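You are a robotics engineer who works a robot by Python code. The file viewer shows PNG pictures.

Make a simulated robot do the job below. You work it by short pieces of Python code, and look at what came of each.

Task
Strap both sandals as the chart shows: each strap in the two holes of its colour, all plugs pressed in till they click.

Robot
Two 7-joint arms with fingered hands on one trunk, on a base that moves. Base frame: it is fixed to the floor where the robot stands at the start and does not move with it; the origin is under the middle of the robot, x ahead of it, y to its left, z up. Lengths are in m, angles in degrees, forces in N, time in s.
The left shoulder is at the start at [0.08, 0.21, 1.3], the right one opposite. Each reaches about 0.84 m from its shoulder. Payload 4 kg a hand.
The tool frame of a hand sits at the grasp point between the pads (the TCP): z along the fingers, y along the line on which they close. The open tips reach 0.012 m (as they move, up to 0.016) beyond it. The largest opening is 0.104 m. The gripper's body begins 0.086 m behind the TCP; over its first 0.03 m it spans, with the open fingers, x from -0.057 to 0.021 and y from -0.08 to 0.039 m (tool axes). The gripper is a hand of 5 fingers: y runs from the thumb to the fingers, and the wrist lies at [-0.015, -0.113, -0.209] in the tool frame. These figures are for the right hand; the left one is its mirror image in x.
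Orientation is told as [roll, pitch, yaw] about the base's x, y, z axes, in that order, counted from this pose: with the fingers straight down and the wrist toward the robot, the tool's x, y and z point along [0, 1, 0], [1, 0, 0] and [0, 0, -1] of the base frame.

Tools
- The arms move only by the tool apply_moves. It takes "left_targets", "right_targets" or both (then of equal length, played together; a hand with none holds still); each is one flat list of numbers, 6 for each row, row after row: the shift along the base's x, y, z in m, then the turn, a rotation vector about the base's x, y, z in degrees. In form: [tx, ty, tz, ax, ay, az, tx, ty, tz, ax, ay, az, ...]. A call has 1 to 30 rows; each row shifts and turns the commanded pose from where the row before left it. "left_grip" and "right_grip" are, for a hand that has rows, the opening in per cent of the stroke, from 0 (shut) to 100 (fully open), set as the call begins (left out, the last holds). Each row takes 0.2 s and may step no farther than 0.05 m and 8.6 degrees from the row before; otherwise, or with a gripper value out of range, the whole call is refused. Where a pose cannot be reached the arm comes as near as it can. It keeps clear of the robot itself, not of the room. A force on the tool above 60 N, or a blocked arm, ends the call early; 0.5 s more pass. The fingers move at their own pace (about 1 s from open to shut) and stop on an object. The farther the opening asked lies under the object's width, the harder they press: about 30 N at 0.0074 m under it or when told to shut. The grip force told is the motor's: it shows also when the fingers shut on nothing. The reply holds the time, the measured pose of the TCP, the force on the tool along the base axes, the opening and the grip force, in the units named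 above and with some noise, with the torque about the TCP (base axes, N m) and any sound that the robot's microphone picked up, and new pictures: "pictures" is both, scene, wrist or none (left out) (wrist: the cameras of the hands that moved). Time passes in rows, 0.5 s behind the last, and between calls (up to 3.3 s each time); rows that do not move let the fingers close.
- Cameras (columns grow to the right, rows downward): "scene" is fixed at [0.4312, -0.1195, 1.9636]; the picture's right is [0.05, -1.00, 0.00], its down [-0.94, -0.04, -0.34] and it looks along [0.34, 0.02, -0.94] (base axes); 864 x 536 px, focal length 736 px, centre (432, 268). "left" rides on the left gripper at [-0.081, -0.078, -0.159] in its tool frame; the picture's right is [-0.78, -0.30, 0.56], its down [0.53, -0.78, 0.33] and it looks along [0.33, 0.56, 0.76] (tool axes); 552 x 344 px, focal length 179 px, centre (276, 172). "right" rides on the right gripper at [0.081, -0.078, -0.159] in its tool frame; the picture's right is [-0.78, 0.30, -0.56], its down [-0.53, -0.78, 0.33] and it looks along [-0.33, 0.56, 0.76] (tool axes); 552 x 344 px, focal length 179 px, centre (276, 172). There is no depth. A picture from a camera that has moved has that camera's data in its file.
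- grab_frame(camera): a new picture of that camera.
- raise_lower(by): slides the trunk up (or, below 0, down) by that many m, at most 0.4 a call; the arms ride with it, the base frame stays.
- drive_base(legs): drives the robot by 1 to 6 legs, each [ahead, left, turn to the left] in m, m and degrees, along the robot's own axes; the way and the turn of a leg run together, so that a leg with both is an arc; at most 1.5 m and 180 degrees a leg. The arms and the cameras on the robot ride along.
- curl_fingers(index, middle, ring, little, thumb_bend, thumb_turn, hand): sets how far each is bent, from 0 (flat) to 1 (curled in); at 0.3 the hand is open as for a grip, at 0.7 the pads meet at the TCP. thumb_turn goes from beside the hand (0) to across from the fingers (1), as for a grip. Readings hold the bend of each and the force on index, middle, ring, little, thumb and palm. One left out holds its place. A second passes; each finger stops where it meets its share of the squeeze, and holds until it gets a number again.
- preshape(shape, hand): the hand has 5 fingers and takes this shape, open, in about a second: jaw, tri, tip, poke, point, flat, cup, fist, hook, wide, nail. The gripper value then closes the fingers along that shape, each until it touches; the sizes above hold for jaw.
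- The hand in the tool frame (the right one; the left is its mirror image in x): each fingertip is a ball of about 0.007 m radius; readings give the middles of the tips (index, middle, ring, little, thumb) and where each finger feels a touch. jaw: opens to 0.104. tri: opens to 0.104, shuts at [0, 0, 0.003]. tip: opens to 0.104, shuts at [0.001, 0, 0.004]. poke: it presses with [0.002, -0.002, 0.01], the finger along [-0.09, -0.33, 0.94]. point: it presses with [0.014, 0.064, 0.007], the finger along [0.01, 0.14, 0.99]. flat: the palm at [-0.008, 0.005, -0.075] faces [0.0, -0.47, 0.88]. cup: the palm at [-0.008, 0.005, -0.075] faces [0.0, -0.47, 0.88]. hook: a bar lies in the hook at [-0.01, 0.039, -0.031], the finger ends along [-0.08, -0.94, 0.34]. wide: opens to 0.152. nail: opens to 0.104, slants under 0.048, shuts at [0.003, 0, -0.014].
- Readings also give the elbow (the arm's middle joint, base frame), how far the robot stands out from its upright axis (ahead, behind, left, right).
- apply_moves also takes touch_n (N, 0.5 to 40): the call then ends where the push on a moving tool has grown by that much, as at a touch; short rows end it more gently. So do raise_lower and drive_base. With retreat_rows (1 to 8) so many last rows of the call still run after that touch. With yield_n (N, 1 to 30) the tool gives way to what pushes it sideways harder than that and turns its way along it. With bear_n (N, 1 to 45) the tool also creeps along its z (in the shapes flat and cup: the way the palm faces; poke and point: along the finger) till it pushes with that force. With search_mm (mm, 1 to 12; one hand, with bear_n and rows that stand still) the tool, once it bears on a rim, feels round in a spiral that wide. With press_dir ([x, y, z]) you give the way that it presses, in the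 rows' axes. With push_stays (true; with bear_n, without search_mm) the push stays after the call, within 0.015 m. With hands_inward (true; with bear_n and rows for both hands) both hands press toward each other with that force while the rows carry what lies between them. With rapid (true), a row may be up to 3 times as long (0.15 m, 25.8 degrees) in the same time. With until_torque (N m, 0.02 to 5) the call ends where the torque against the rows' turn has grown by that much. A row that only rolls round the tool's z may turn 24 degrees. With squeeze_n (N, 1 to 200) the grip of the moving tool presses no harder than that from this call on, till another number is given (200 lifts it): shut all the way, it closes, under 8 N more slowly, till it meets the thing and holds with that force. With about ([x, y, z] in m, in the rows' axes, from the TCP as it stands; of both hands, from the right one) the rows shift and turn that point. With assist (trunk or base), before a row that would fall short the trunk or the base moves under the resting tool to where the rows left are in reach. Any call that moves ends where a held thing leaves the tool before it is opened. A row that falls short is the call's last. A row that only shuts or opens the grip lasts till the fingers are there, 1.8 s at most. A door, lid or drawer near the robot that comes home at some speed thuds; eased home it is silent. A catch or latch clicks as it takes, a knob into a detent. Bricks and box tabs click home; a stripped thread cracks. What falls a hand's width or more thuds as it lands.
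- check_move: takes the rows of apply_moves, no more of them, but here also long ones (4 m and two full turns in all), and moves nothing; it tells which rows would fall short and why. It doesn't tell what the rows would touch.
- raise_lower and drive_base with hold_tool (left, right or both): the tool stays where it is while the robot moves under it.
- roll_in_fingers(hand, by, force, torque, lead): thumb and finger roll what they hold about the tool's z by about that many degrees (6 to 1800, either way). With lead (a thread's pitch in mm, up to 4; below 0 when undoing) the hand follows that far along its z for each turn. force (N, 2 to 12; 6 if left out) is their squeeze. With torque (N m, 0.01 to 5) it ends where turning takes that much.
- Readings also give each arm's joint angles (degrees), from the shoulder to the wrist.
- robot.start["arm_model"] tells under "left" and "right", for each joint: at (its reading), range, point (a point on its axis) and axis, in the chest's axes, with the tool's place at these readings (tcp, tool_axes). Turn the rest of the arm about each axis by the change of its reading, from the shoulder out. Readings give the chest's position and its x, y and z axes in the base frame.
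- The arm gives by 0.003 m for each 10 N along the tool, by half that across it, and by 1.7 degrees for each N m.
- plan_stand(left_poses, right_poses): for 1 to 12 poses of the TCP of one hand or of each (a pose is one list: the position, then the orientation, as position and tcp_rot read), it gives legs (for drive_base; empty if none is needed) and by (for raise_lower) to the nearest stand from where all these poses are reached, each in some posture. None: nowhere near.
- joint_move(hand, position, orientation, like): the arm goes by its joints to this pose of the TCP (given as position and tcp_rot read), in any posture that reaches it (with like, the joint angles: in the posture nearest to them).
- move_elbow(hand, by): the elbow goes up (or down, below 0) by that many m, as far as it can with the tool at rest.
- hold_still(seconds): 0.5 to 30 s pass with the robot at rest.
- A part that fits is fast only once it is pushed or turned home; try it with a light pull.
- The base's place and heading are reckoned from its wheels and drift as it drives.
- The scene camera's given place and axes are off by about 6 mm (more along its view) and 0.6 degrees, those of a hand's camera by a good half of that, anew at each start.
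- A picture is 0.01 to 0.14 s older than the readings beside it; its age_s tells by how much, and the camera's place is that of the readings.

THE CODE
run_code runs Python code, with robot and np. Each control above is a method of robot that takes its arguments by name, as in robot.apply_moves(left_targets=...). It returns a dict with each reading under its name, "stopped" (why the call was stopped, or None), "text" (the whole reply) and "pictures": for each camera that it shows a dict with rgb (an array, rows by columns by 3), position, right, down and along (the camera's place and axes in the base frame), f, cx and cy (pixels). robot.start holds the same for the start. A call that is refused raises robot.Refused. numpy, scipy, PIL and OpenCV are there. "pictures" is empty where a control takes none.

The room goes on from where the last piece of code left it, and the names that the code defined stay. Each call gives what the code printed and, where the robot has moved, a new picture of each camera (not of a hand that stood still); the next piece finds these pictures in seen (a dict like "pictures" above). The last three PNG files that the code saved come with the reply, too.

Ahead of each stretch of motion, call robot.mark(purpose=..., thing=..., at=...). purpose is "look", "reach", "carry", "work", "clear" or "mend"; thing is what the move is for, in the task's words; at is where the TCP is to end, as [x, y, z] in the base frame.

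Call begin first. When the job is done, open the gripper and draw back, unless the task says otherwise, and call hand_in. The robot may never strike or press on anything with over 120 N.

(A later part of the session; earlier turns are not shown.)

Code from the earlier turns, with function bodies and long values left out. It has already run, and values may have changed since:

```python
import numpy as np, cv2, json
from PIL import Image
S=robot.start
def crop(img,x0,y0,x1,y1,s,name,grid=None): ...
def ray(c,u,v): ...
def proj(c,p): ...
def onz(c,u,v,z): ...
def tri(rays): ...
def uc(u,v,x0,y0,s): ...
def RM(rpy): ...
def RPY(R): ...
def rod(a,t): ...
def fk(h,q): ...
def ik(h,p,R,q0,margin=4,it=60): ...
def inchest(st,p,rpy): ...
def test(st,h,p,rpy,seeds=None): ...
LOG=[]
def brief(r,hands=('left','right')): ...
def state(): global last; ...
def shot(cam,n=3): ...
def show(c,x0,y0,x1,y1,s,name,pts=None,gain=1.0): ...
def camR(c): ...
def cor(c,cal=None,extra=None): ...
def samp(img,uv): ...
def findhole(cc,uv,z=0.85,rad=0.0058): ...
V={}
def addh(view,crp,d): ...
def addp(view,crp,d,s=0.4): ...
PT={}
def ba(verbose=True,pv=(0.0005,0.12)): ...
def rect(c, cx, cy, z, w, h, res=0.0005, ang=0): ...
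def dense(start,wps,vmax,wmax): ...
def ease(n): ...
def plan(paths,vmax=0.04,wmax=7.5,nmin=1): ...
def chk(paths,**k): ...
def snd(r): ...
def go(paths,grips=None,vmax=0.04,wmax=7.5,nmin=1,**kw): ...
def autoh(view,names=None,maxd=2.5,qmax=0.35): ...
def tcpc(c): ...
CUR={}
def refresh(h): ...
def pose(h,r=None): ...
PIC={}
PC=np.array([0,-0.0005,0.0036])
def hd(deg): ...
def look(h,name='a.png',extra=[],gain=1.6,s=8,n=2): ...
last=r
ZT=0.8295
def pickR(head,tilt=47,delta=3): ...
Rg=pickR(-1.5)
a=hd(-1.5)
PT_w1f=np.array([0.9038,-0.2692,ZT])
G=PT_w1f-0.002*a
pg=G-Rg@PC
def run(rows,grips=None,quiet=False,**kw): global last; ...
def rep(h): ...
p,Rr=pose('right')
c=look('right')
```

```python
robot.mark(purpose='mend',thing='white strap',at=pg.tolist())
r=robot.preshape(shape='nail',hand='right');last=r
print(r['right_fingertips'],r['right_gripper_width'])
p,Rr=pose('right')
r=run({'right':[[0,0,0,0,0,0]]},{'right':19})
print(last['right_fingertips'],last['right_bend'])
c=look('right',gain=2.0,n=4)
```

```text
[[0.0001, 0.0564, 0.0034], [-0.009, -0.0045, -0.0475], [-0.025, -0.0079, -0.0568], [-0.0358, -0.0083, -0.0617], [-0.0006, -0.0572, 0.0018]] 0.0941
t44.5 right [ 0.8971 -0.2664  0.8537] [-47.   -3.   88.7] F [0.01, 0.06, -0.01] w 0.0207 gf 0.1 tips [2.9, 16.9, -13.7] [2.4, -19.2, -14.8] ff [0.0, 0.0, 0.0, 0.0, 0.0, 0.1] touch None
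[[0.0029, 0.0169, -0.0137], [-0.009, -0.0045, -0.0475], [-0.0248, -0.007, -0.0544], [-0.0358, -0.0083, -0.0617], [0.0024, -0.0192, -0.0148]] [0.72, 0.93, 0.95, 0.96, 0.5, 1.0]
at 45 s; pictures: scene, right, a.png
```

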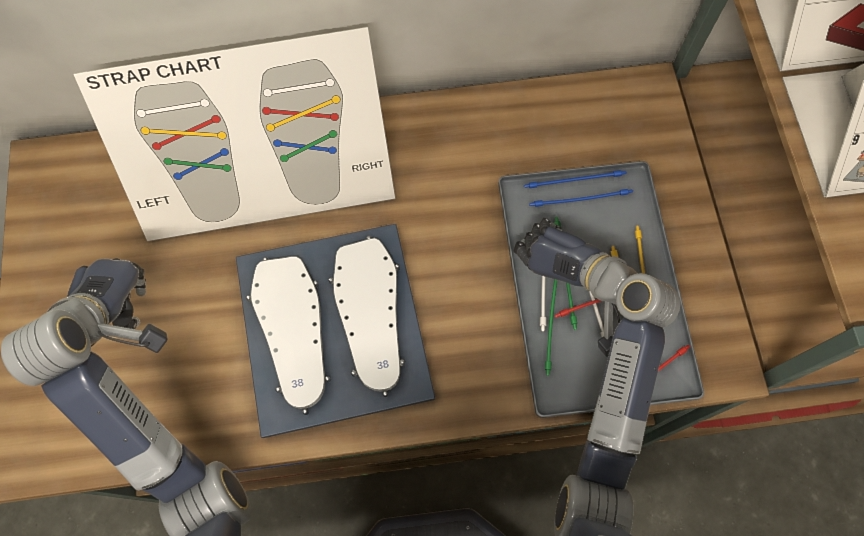

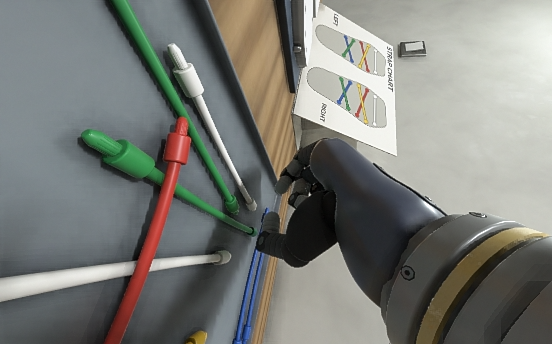

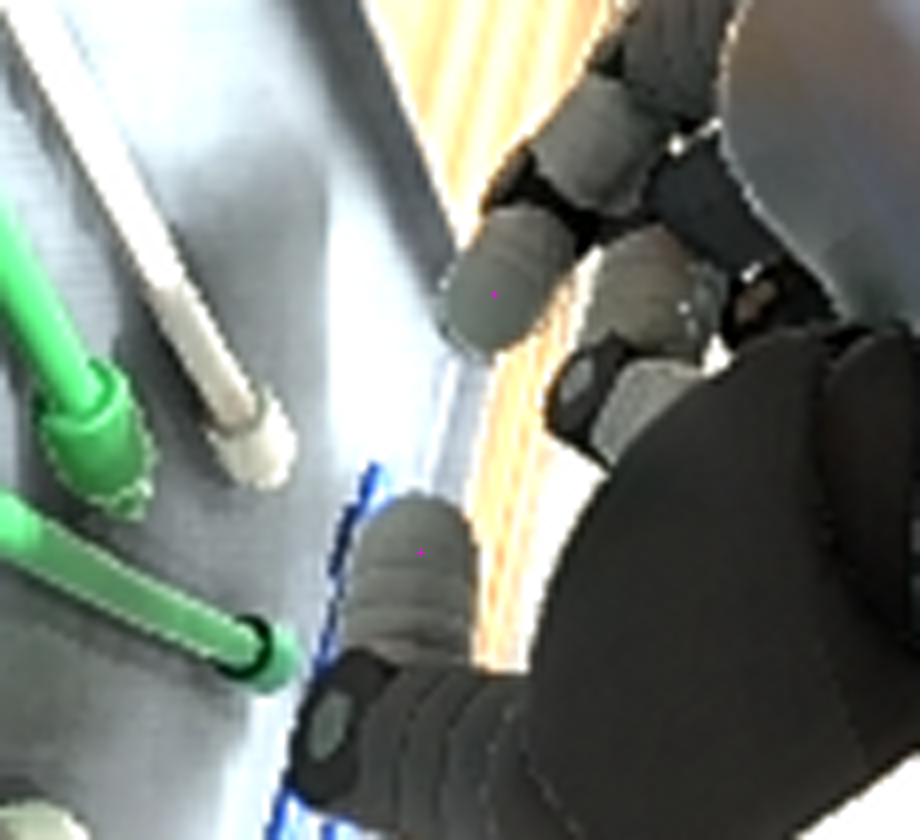

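```python
ZT=0.8286
V['right7']=c;cc=cor(c)
print('w1f',onz(cc,*uc(254,441,220,150,8),ZT),'w1n',onz(cc,186.5,81,ZT))
cs_,_=shot('scene',2);show(cs_,520,220,580,345,8,'b.png',proj(cor(cs_),np.array([[0.7687,-0.2653,ZT]])))
PT_w1f=np.array([0.9035,-0.2692,ZT])
PN=np.array([0.0027,-0.001,-0.0125])
Rg=pickR(-1.5,47,1.0);a=hd(-1.5)
G=PT_w1f-0.001*a;G[2]=ZT+0.001
pg=G-Rg@PN;print(pg)
p,Rr=pose('right')
r=go({'right':[(pg+[0,0,0.016],Rg),(pg+[0,0,0.009],Rg)]},vmax=0.008,wmax=4)
c=look('right',extra=[PT_w1f,PT_w1f-0.007*a,PT_w1f+0.017*a])
```

```text
w1f [ 0.906  -0.2668  0.8286] w1n [ 0.7658 -0.2655  0.8286]
[ 0.9135 -0.2683  0.8231]
t46.0 right [ 0.9144 -0.2684  0.829 ] [-46.9  -1.2  88.7] F [0.5, 0.1, 0.6] w 0.02 gf 0.1 tips [2.9, 16.9, -13.7] [2.4, -17.3, -14.3] ff [0.0, 0.1, 0.0, 0.0, 0.0, 0.0] touch None
at 46 s; pictures: scene, right, b.png, a.png
```

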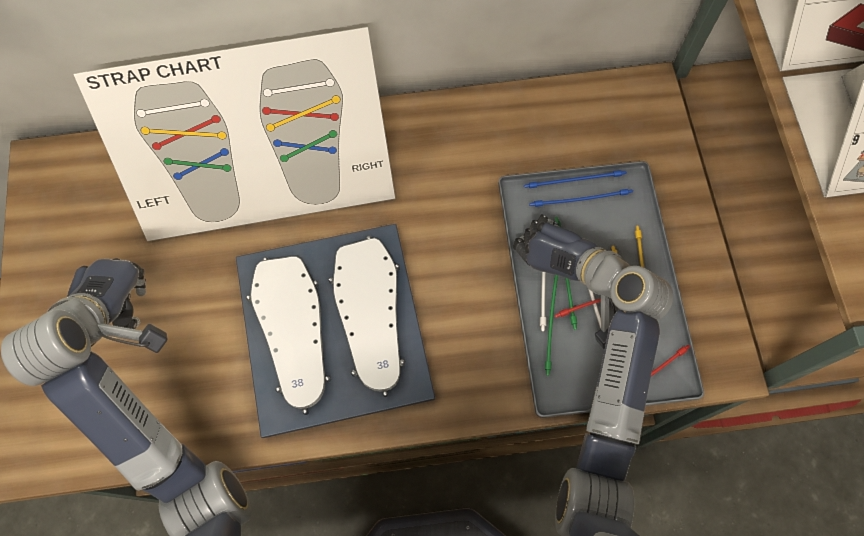

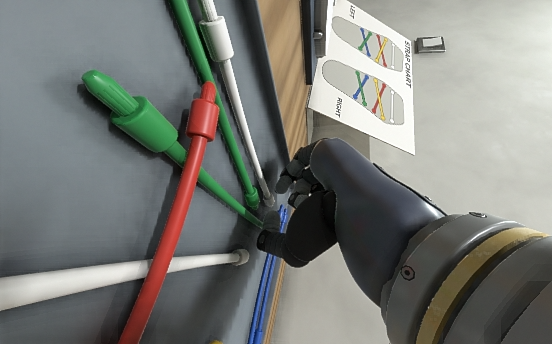

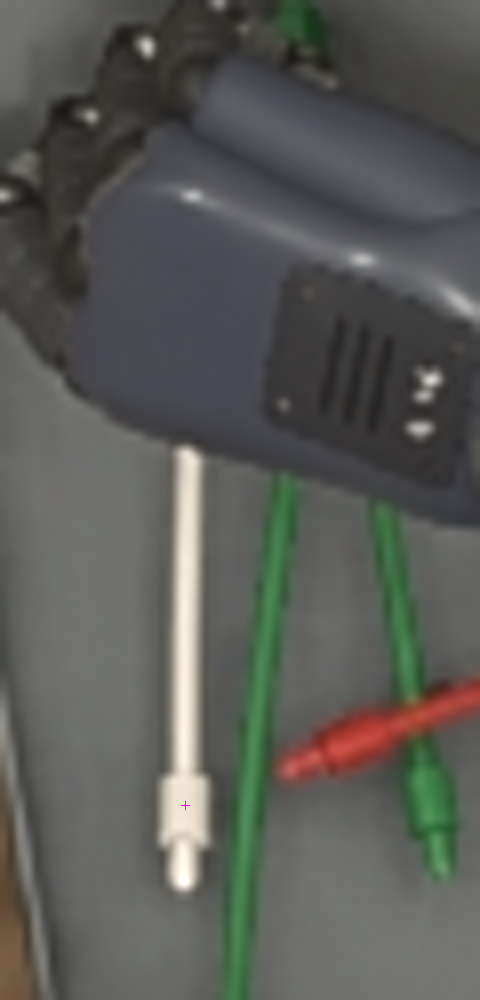

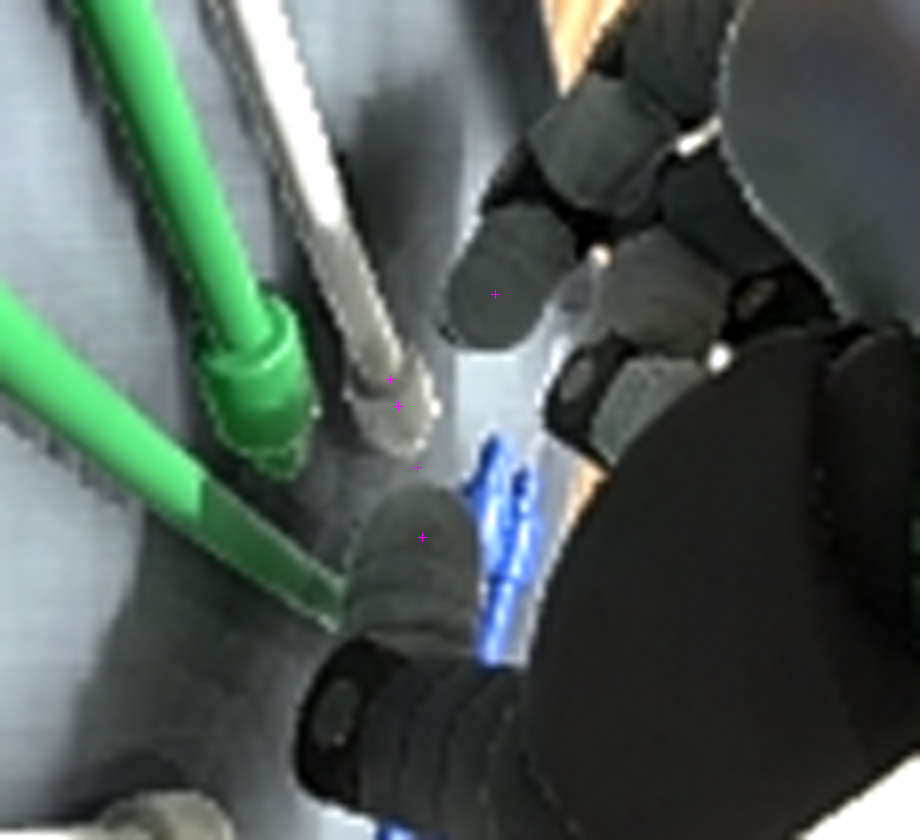

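```python
r=go({'right':[(pg+[0,0.0005,-0.002],Rg)]},vmax=0.0025,touch_n=2.5)
c=look('right',extra=[PT_w1f,PT_w1f-0.007*a,PT_w1f+0.017*a])
p,Rr=pose('right')
for t in last.get('right_touch') or []:
    if t is not None: print(p+Rr@np.array(t))
```

```text
t47.6 right [ 0.9137 -0.2682  0.826 ] [-46.8  -0.7  88.2] F [0.5, -0.7, 2.9] w 0.0194 gf 0.1 tips [2.9, 16.9, -13.7] [2.4, -17.3, -14.3] ff [0.1, 0.0, 0.0, 0.0, 0.0, 0.0] touch None
   >> stopped in row 5 (right hand): the force on the tool changed by as much as was asked; the commanded pose now l {}
at 48 s; pictures: scene, right, a.png
```

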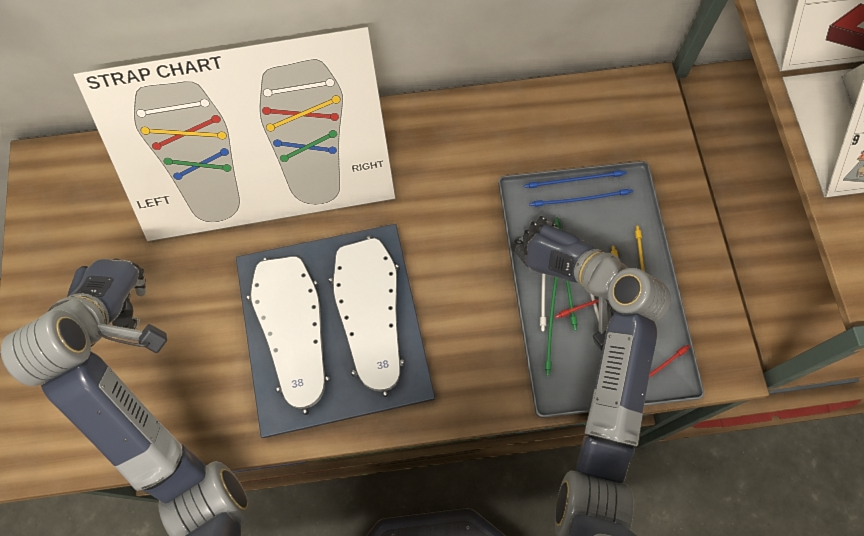

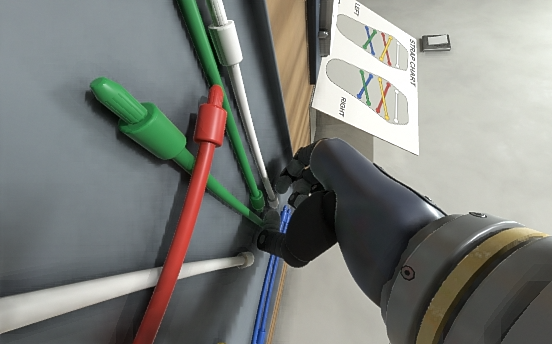

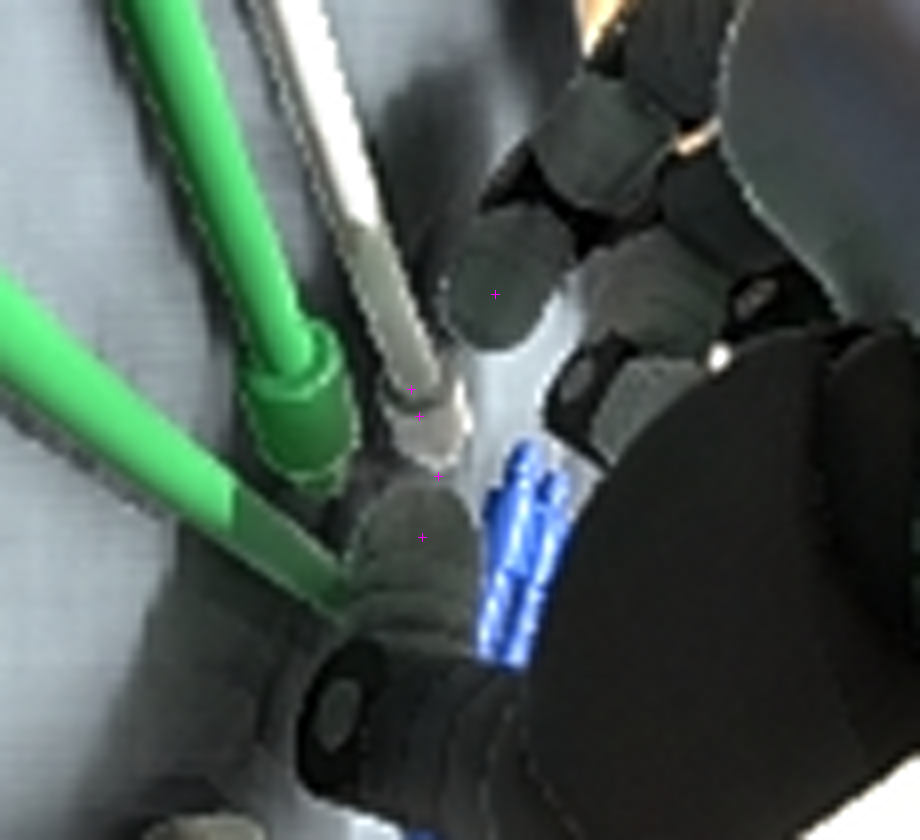

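```python
print(last['right_ft_torque'],LOG[-2]['right_ft_torque'])
r=robot.hold_still(seconds=1.0);last=r
print({k:v for k,v in r.items() if k.startswith('right') })
print(cor(c)['position'])
cs_,_=shot('scene',2);show(cs_,500,200,680,380,5,'b.png',proj(cor(cs_),np.array([cor(c)['position']])),gain=1.4)
```

```text
[-0.05, 0.05, 0.03] [-0.01, 0.0, 0.01]
{'right_position': [0.9125, -0.2692, 0.8258], 'right_tcp_rot': [-46.9, -0.7, 88.0], 'right_contact_force': [0.4, -0.7, 2.8], 'right_mean force': [0.63, -0.43, 2.78], 'right_ft_torque': [-0.09, 0.06, 0.02], 'right_gripper_width': 0.0196, 'right_gripper_force': 0.1, 'right_shape': 'nail', 'right_bend': [0.72, 0.93, 0.95, 0.96, 0.5, 1.0], 'right_finger forces': [0.0, 0.1, 0.0, 0.0, 0.1, 0.1], 'right_fingertips': [[0.0029, 0.0169, -0.0137], [-0.0076, -0.0044, -0.0467], [-0.0248, -0.007, -0.0544], [-0.0358, -0.0083, -0.0617], [0.0024, -0.0173, -0.0143]], 'right_joint angles': [13.4, 28.1, 7.4, 72.4, 44.8, -67.5, -120.6], 'right_elbow': [0.4755, -0.3239, 0.9073]}
[ 0.7426 -0.3394  0.8749]
at 49 s; pictures: scene, b.png
```

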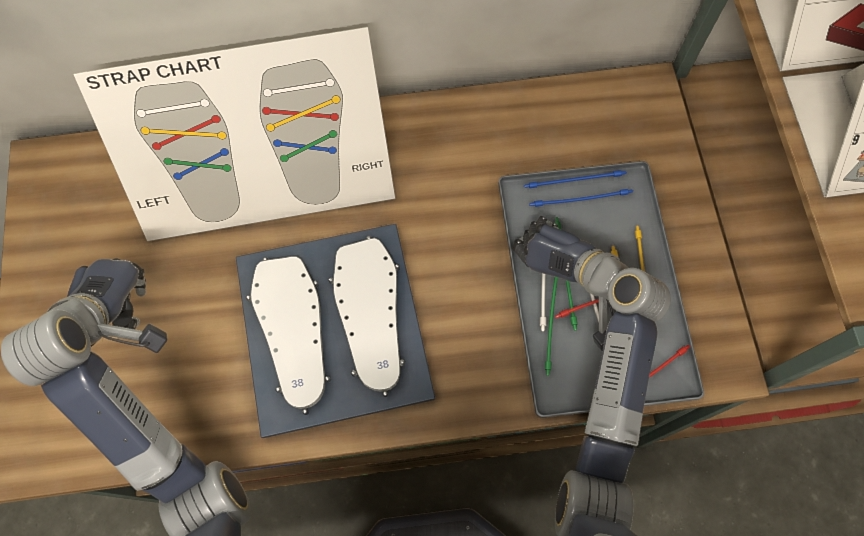

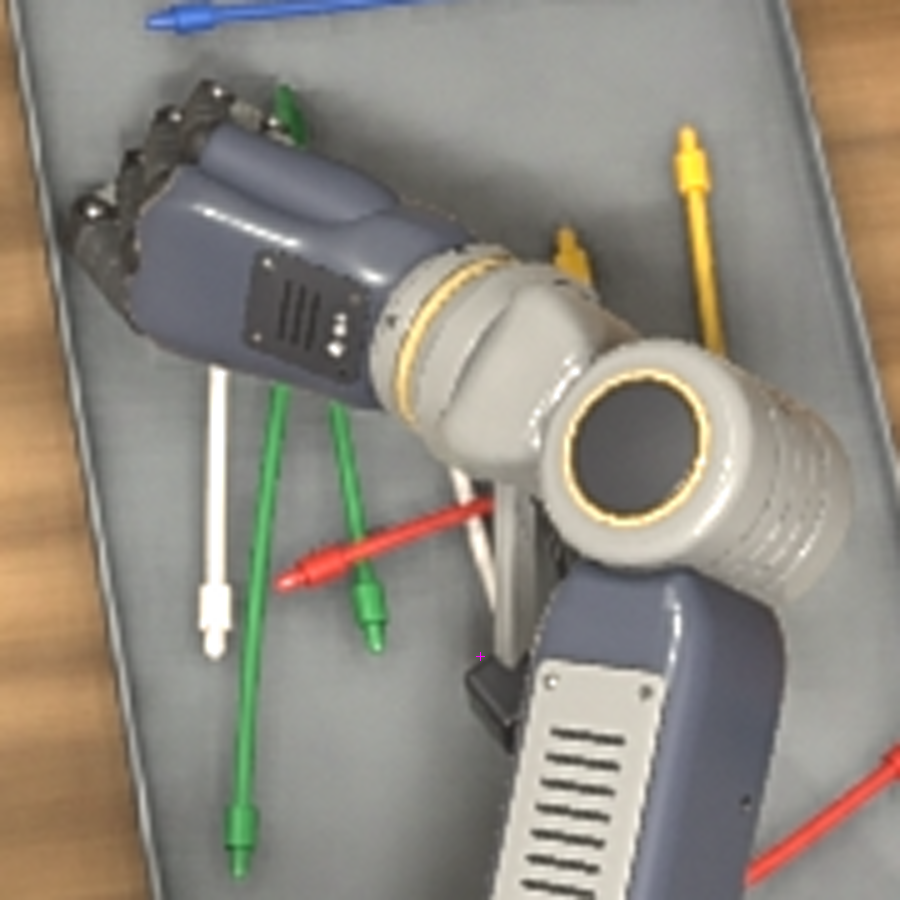

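```python
Rg=pickR(-1.5,20,0.0)
PN=np.array([0.0027,-0.0005,-0.0115])
G=PT_w1f+np.array([0,0.0008,0]);G[2]=ZT
pg=G-Rg@PN;print(pg)
p,Rr=pose('right')
Rm=pickR(-1.5,35,0.5)
r=go({'right':[(G-Rm@PN+[0,0,0.010],Rm),(pg+[0,0,0.009],Rg)]},vmax=0.008,wmax=6)
r=go({'right':[(pg+[0,0,-0.003],Rg)]},vmax=0.0025,touch_n=2.5)
c=look('right',extra=[PT_w1f,PT_w1f-0.007*a,PT_w1f+0.017*a]);print(last['right_ft_torque'])
p,Rr=pose('right')
for t in last.get('right_touch') or []:
    if t is not None: print(p+Rr@np.array(t))
```

```text
[ 0.91   -0.2681  0.8187]
t50.3 right [ 0.9101 -0.2698  0.8262] [-20.3  -0.1  88.5] F [-0.3, 0.3, -0.6] w 0.0195 gf 0.1 tips [2.9, 16.9, -13.7] [2.4, -17.5, -14.7] ff [0.0, 0.0, 0.0, 0.0, 0.0, 0.0] touch None
t51.9 right [ 0.9111 -0.2688  0.8218] [-20.4  -0.1  88.4] F [0.2, -0.3, 1.5] w 0.0195 gf 0.1 tips [2.9, 16.9, -13.7] [1.7, -18.2, -15.1] ff [0.0, 0.0, 0.0, 0.0, 0.0, 0.1] touch None
   >> stopped in row 6 (right hand): the force on the tool changed by as much as was asked; the commanded pose now l {}
[-0.03, 0.04, 0.04]
at 52 s; pictures: scene, right, a.png
```

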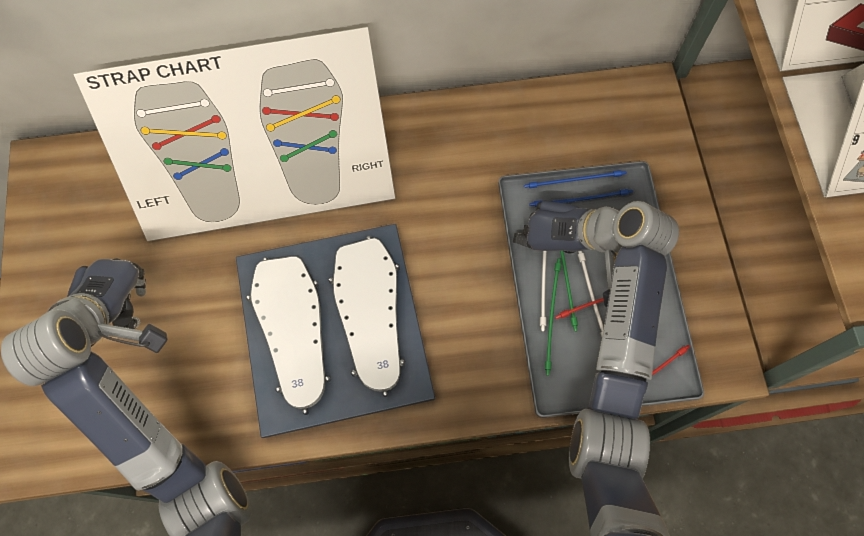

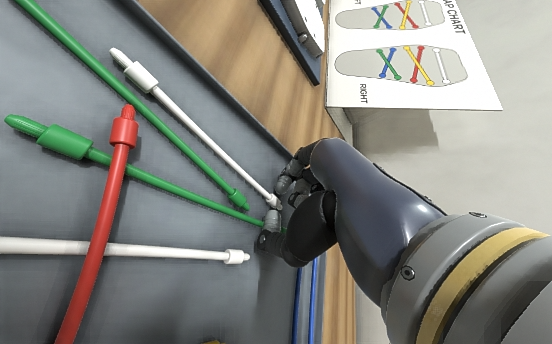

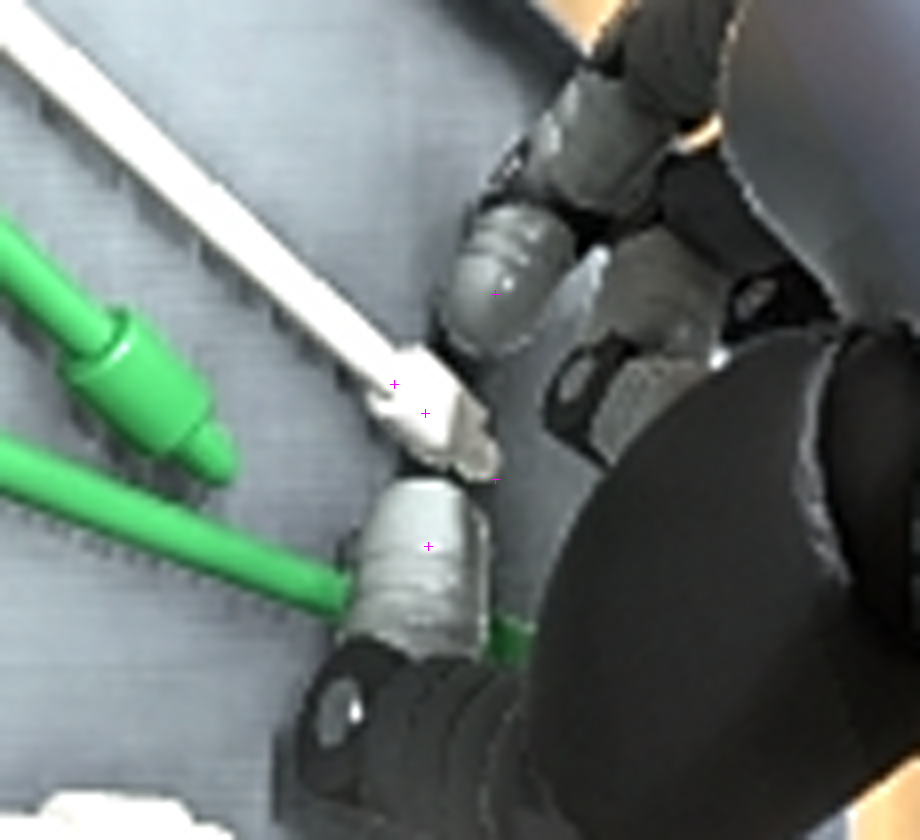

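```python
r=run({'right':[[0]*6]*3},{'right':0},squeeze_n=5,bear_n=3,press_dir=[0,0,-1])
c=look('right',extra=[PT_w1f],gain=1.2);print(last['right_ft_torque'])
```

```text
t53.8 right [ 0.9111 -0.2688  0.8216] [-20.4  -0.2  88.4] F [-0.07, -0.13, 3.29] w 0.0039 gf 4.7 tips [3.8, 7.8, -12.4] [1.4, -12.6, -14.9] ff [6.0, 0.1, 0.0, 0.0, 5.6, 0.0] touch [[0.5, 2.1, -8.5], None, None, None, [0.8, -7.5, -9.1]]
[-0.05, 0.02, 0.0]
at 54 s; pictures: scene, right, a.png
```

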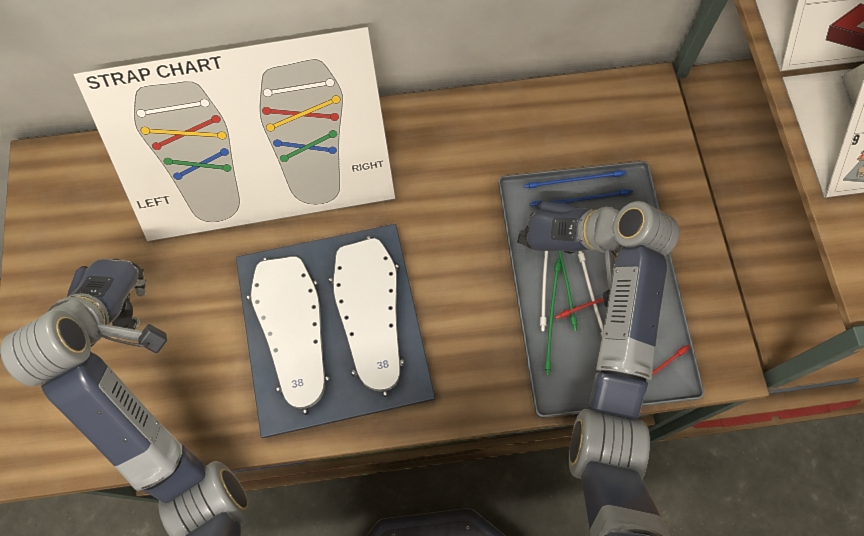

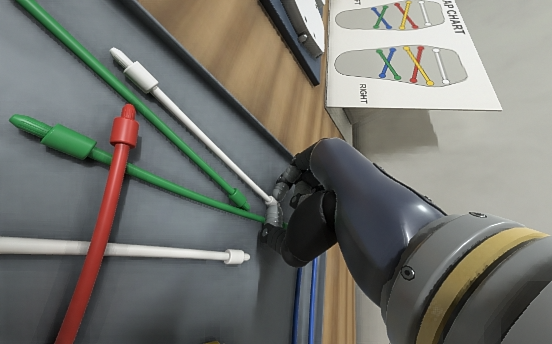

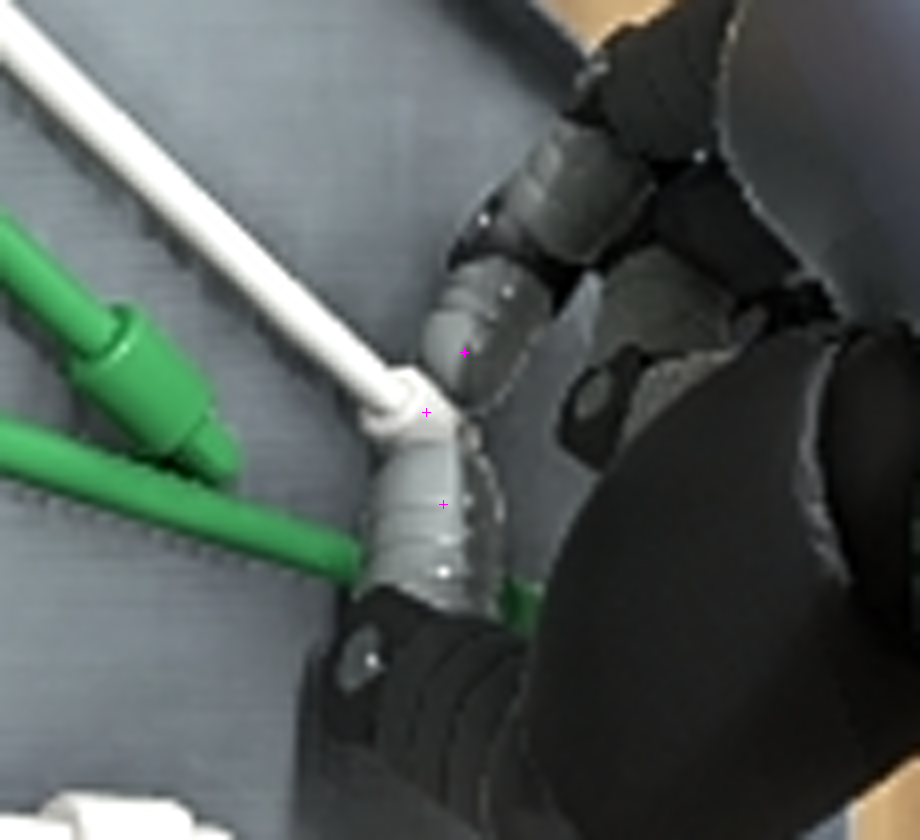

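```python
p,Rr=pose('right')
robot.mark(purpose='carry',thing='white strap',at=[0.817,0.121,0.89])
r=go({'right':[(p+[0,0,0.05],Rr)]},vmax=0.008)
c=look('right',gain=1.2)
```

```text
t55.8 right [ 0.911  -0.2681  0.8698] [-20.2  -0.2  88.4] F [-0.5, 0.1, 0.4] w 0.004 gf 5.0 tips [3.8, 7.8, -12.4] [1.4, -12.6, -14.9] ff [4.6, 0.0, 0.0, 0.1, 4.5, 0.0] touch [[1.1, 2.6, -8.7], None, None, None, [0.3, -7.5, -9.4]]
at 56 s; pictures: scene, right, a.png
```

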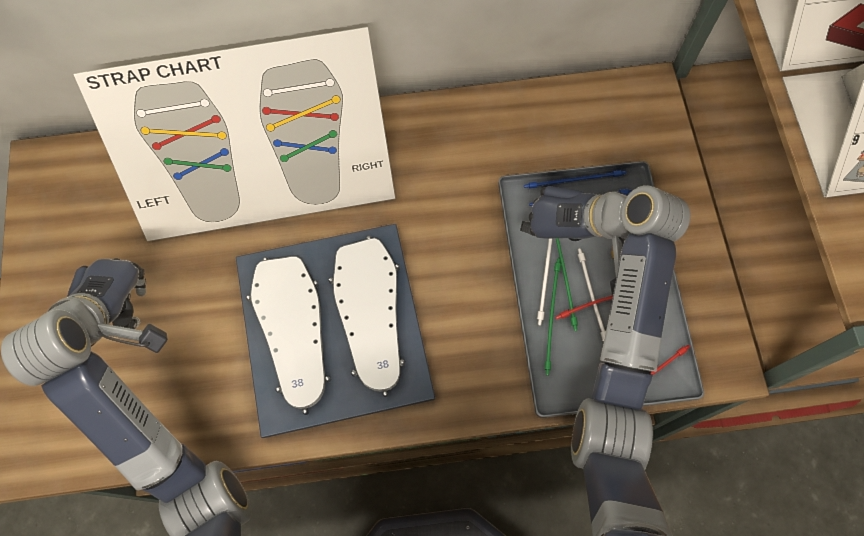

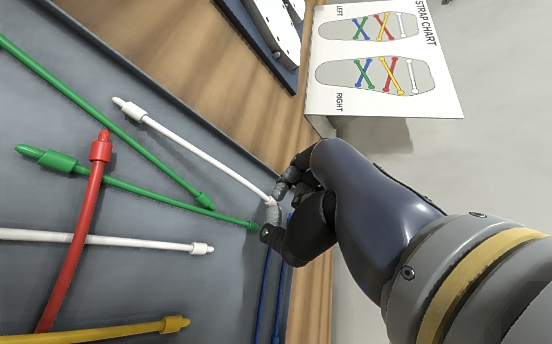

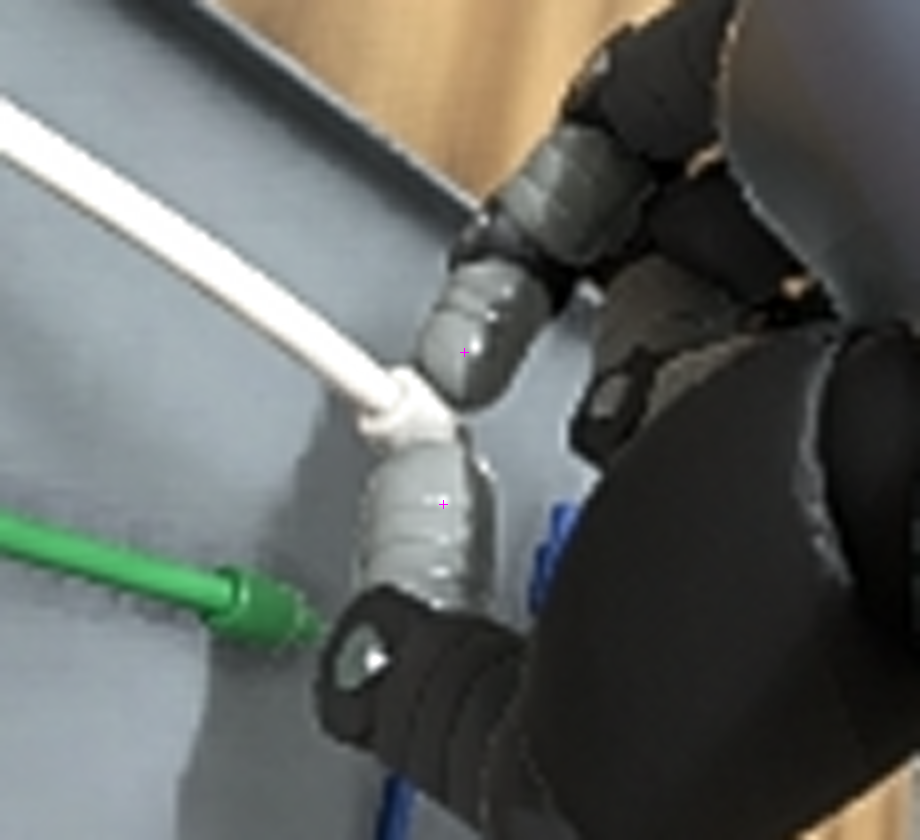

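```python
cs_,_=shot('scene',2)
a1=show(c,100,85,160,135,8,None);a2=show(cs_,520,295,560,345,8,None)
Image.fromarray(np.hstack([a1,a2])).save('a.png')
print(tri([ray(cor(c),133.3,111.3),ray(cor(cs_),541,316.5)]),tri([ray(cor(c),113.5,99),ray(cor(cs_),540,325.5)]))
p,Rr=pose('right');print(p+Rr@np.array([0.0007,-0.0025,-0.009]))
```

```text
(array([ 0.7749, -0.2612,  0.8317]), [0.0004, 0.0004]) (array([ 0.7618, -0.2603,  0.8258]), [0.0006, 0.0006])
[ 0.9071 -0.2704  0.8783]
at 56 s; pictures: a.png
```

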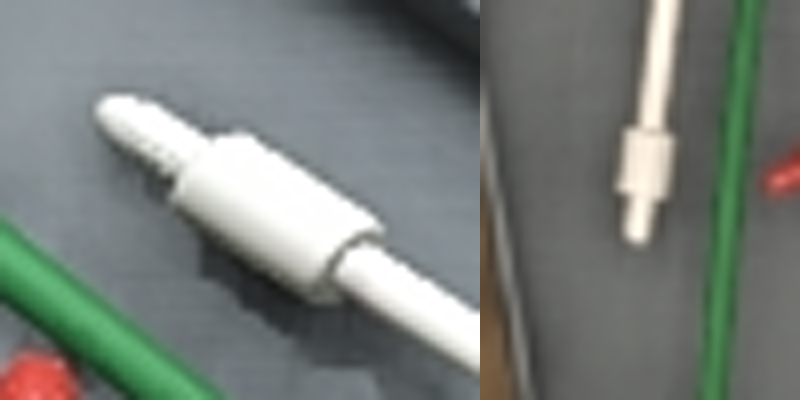

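```python
p,Rr=pose('right')
paths={'right':[(p+[-0.02,0.005,0.06],Rr),(np.array([0.86,-0.20,1.0]),RM([-10,0,65]))]}
r=go(paths,vmax=0.025,wmax=6)
c=look('right',gain=1.2)
```

```text
t58.2 right [ 0.8606 -0.2011  0.9999] [-10.    0.1  65.1] F [0.0, -0.2, 0.1] w 0.0036 gf 5.3 tips [3.9, 7.1, -13.2] [2.0, -12.6, -14.4] ff [4.2, 0.0, 0.0, 0.1, 4.2, 0.0] touch [[0.5, 2.5, -6.5], None, None, None, [0.9, -8.5, -8.7]]
at 59 s; pictures: scene, right, a.png
```

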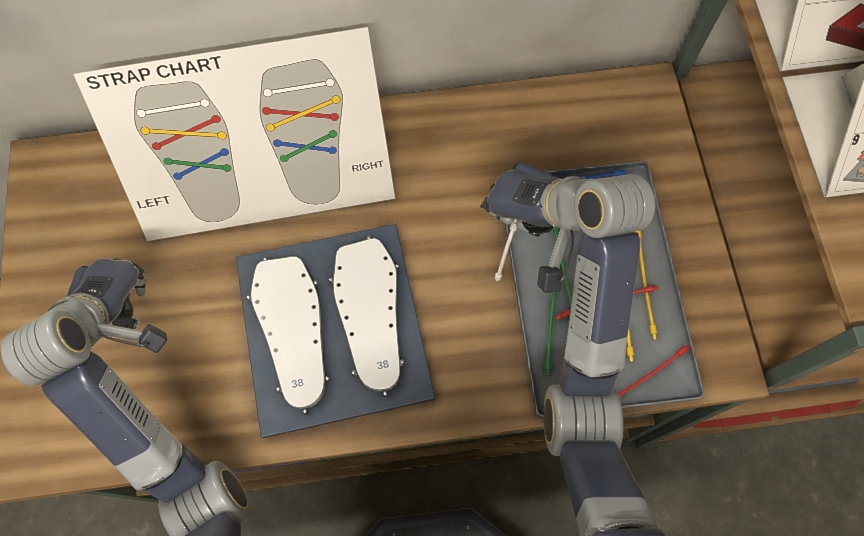

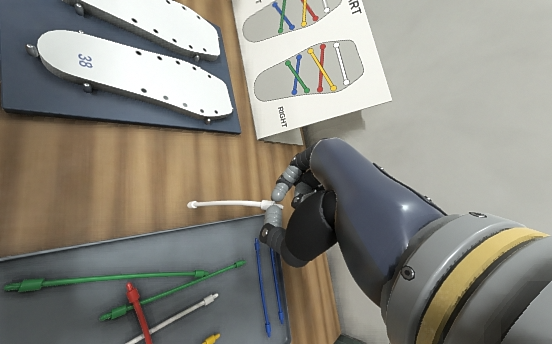

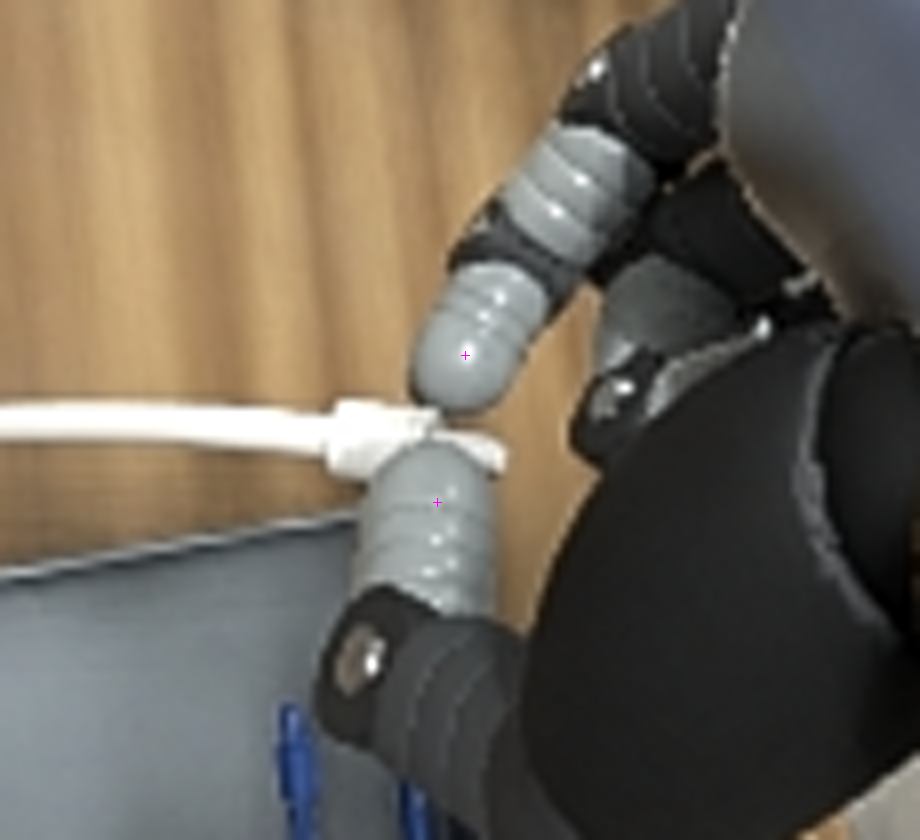

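```python
c,_=shot('right',4);V['right8']=c;autoh('right8',maxd=4)
cs_,_=shot('scene',3)
a1=show(c,175,185,295,225,10,'a.png');a2=show(cs_,480,205,540,290,10,'b.png')
ZS,ZT_=ba()
```

```text
right8 [('Al1', [0.0, -0.2]), ('Al2', [0.0, -0.3]), ('Ar1', [-0.1, -0.2]), ('Ar2', [-0.1, -0.2]), ('Ar3', [-0.2, -0.3]), ('Ar4', [-0.3, -0.3]), ('Ar5', [-0.3, -0.4]), ('Bl1', [-0.0, -0.1]), ('Bl2', [-0.1, -0.2]), ('Bl3', [-0.2, -0.2]), ('Bl4', [-0.3, -0.3]), ('Bl5', [-0.5, -0.3]), ('Br1', [-0.1, 0.0]), ('Br2', [-0.2, -0.1]), ('Br3', [-0.3, -0.1]), ('Br4', [-0.5, -0.1]), ('Br5', [-0.6, -0.1])]
scene0 29 rms 0.2 worst g1f 1.03 
scene1 10 rms 0.02 worst Al2 0.03 
left0 28 rms 0.28 worst r1n 1.38 [0.2, 0.1, 0.1, -0.04, 0.06, 0.07]
right0 21 rms 0.29 worst g1n 1.14 [0.1, -0.1, -0.0, 0.05, -0.0, -0.03]
left1 22 rms 0.15 worst g1f 0.57 [-0.1, -0.1, 0.2, 0.01, -0.08, -0.01]
right1 14 rms 0.32 worst r1n 0.81 [-0.0, 0.2, -0.1, -0.05, 0.1, 0.09]
scene2 20 rms 0.02 worst Br2 0.08 
left2 13 rms 0.02 worst Al1 0.04 [-0.1, -0.0, -0.3, 0.01, 0.03, -0.04]
right2 8 rms 0.16 worst r1n 0.3 [0.0, 0.1, -0.2, -0.03, -0.04, 0.02]
right8 17 rms 0.03 worst Br5 0.07 [-0.0, -0.2, 0.3, 0.02, -0.02, -0.04]
scene [-1.5 -5.8  2.4] [-0.18 -0.7  -0.31] sd [3.  3.6 2.9] [0.17 0.15 0.11]
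left [-0.9 -0.4 -4.2] [-0.2  0.1  0.2] sd [0.9 0.9 2.1] [0.11 0.11 0.12]
right [ 1.8 -0.1  2.7] [-0.07  0.19  0.29] sd [1.4 0.8 1.8] [0.12 0.11 0.12]
odo [-0.0013  0.0005  0.0022] zs 0.8523 zt 0.8296 sd [0.0019 0.0018] pt sd [0.001  0.0013 0.0019]
at 59 s; pictures: a.png, b.png
```

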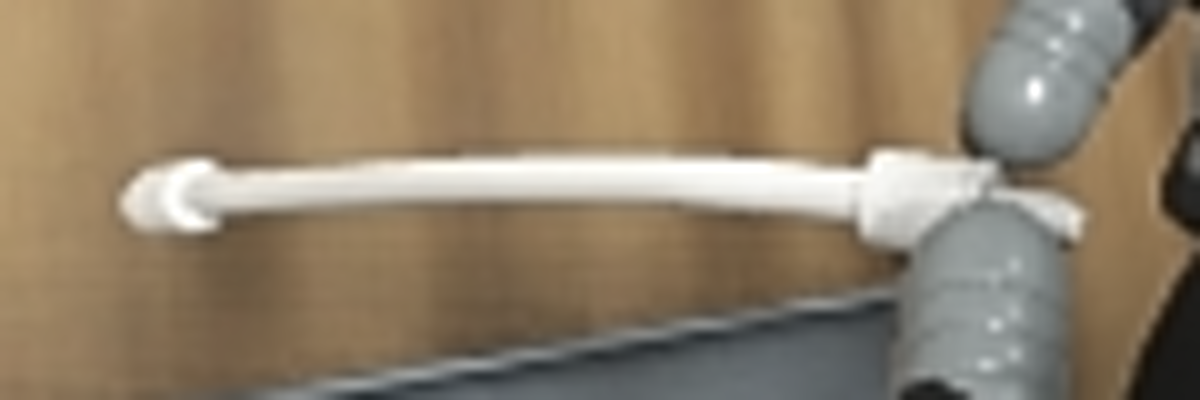

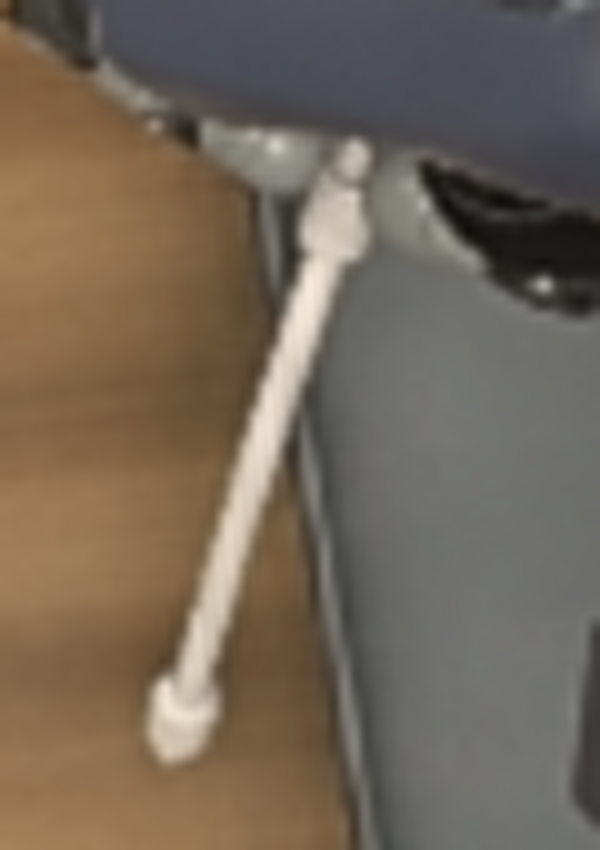

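```python
def curve3(c1,l1,c2,l2):
    l2=np.array(l2);t=np.linspace(0,len(l2)-1,400);L2=np.c_[np.interp(t,range(len(l2)),l2[:,0]),np.interp(t,range(len(l2)),l2[:,1])]
    out=[]
    for u in l1:
        best=min((tri([ray(c1,*u),ray(c2,*w)]) for w in L2[::4]),key=lambda x:x[1][0]+x[1][1]);out.append(best[0])
    return np.array(out)
l1=[uc(*p,175,185,10) for p in[(1085,225),(985,208),(865,198),(750,188),(600,180),(450,180),(320,185),(200,192),(170,197),(125,203)]]
l2=[uc(*p,480,205,10) for p in[(360,130),(352,158),(335,215),(315,275),(270,400),(230,540),(195,690),(180,730),(168,775)]]
Q=curve3(cor(c),l1,cor(cs_),l2);print(Q)
d=np.diff(Q,axis=0);print(np.linalg.norm(d,axis=1),np.degrees(np.arctan2(d[:,2],np.hypot(d[:,0],d[:,1]))).round())
print(tri([ray(cor(c),*uc(925,203,175,185,10)),ray(cor(cs_),*uc(336,215,480,205,10))]),tri([ray(cor(c),*uc(178,197,175,185,10)),ray(cor(cs_),*uc(183,715,480,205,10))]))
p,Rr=pose('right');print(p+Rr@np.array([0.0007,-0.0028,-0.008]))
```

```text
[[ 0.8622 -0.2041  1.0158]
 [ 0.8608 -0.2024  1.0036]
 [ 0.8553 -0.2005  0.9906]
 [ 0.8497 -0.1984  0.9773]
 [ 0.844  -0.1956  0.9553]
 [ 0.8369 -0.1935  0.9317]
 [ 0.8304 -0.192   0.9084]
 [ 0.8236 -0.1906  0.8834]
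 [ 0.8236 -0.19    0.8714]
 [ 0.8223 -0.1893  0.8564]]
[0.0124 0.0142 0.0146 0.0229 0.0247 0.0242 0.026  0.012  0.0151] [-80. -66. -65. -74. -73. -74. -75. -87. -85.]
(array([ 0.8557, -0.2015,  0.9996]), [0.0004, 0.0004]) (array([ 0.8247, -0.1898,  0.8708]), [0.0001, 0.0001])
[ 0.8577 -0.2028  1.0077]
at 59 s; pictures: none, as the robot has not moved
```

```python
ZS=PT['Al1'][2];print(ZS,PT['Al1'],PT['Ar1'])
def leanR(h,yaw,lean): return RM([lean if h=='right' else -lean,0,yaw])
H=PT['Al1']
Rr=RM([-8,0,16]);pr=np.array([H[0],H[1],1.014])-0.028*hd(106)
Rl=leanR('left',10,45);pl=H+[0,0,0.02]-0.055*Rl[:,2]
p,R_=pose('right');refresh('left')
paths={'right':[(np.array([0.84,-0.05,1.025]),RM([-9,0,42])),(pr,Rr)],'left':[(pl,Rl)]}
chk(paths,vmax=0.03)
```

```text
0.8523244232814615 [0.7964 0.193  0.8523] [0.8168 0.1206 0.8523]
right 14 rows; model err 0.0 q end [-34.  87. -56.  25.  25. -81.  45.] elbow [ 0.58 -0.12  1.15]
left 14 rows; model err 0.0 q end [ 41.  43. -26.  68.  65. -76.   1.] elbow [0.39 0.25 0.95]
every row is in reach
left fingertips at the last pose, as now bent (base frame): [[0.811, 0.231, 0.91], [0.778, 0.268, 0.94], [0.772, 0.284, 0.934], [0.769, 0.297, 0.931], [0.765, 0.224, 0.911]]
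right fingertips at the last pose, as now bent (base frame): [[0.808, 0.174, 1.026], [0.8, 0.166, 1.071], [0.801, 0.149, 1.08], [0.804, 0.14, 1.087], [0.789, 0.168, 1.028]]
at 59 s; pictures: scene
```

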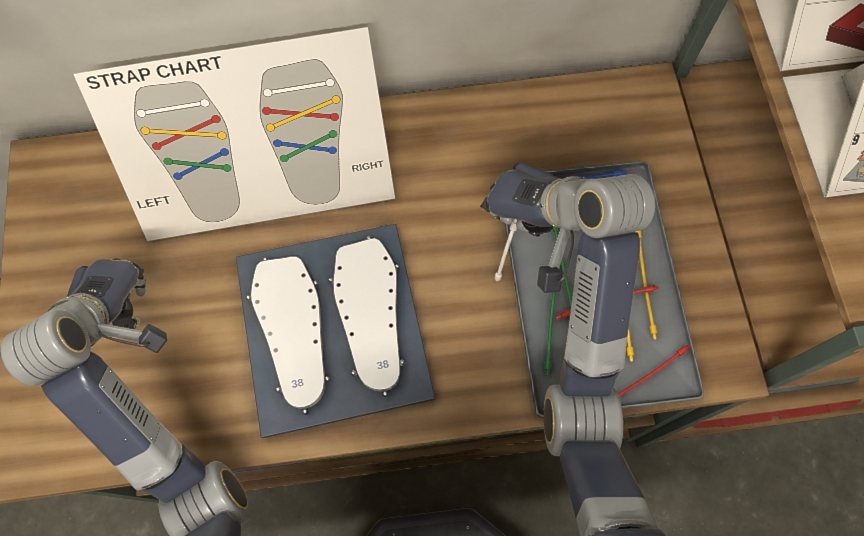

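```python
robot.mark(purpose='carry',thing='white strap',at=pr.tolist())
r=go(paths,{'left':20},vmax=0.03)
```

```text
t62.8 right [0.8027 0.1666 1.0143] [-7.8 -0.3 16.1] F [-0.8, -0.6, -0.3] w 0.0036 gf 4.9 tips [3.9, 7.1, -13.2] [2.0, -12.6, -14.4] ff [4.2, 0.0, 0.0, 0.0, 4.1, 0.0] touch [[1.0, 1.6, -6.8], None, None, None, [1.6, -7.8, -6.9]]
t62.8 left [0.7872 0.232  0.9107] [-44.9  -0.   10. ] F [-0.2, -0.1, 0.6] w 0.0228 gf 0.0 tips [-0.5, 16.7, 4.1] [0.5, -18.3, 3.3] ff [0.0, 0.0, 0.1, 0.1, 0.0, 0.0] touch None
at 63 s; pictures: scene, right, left
```

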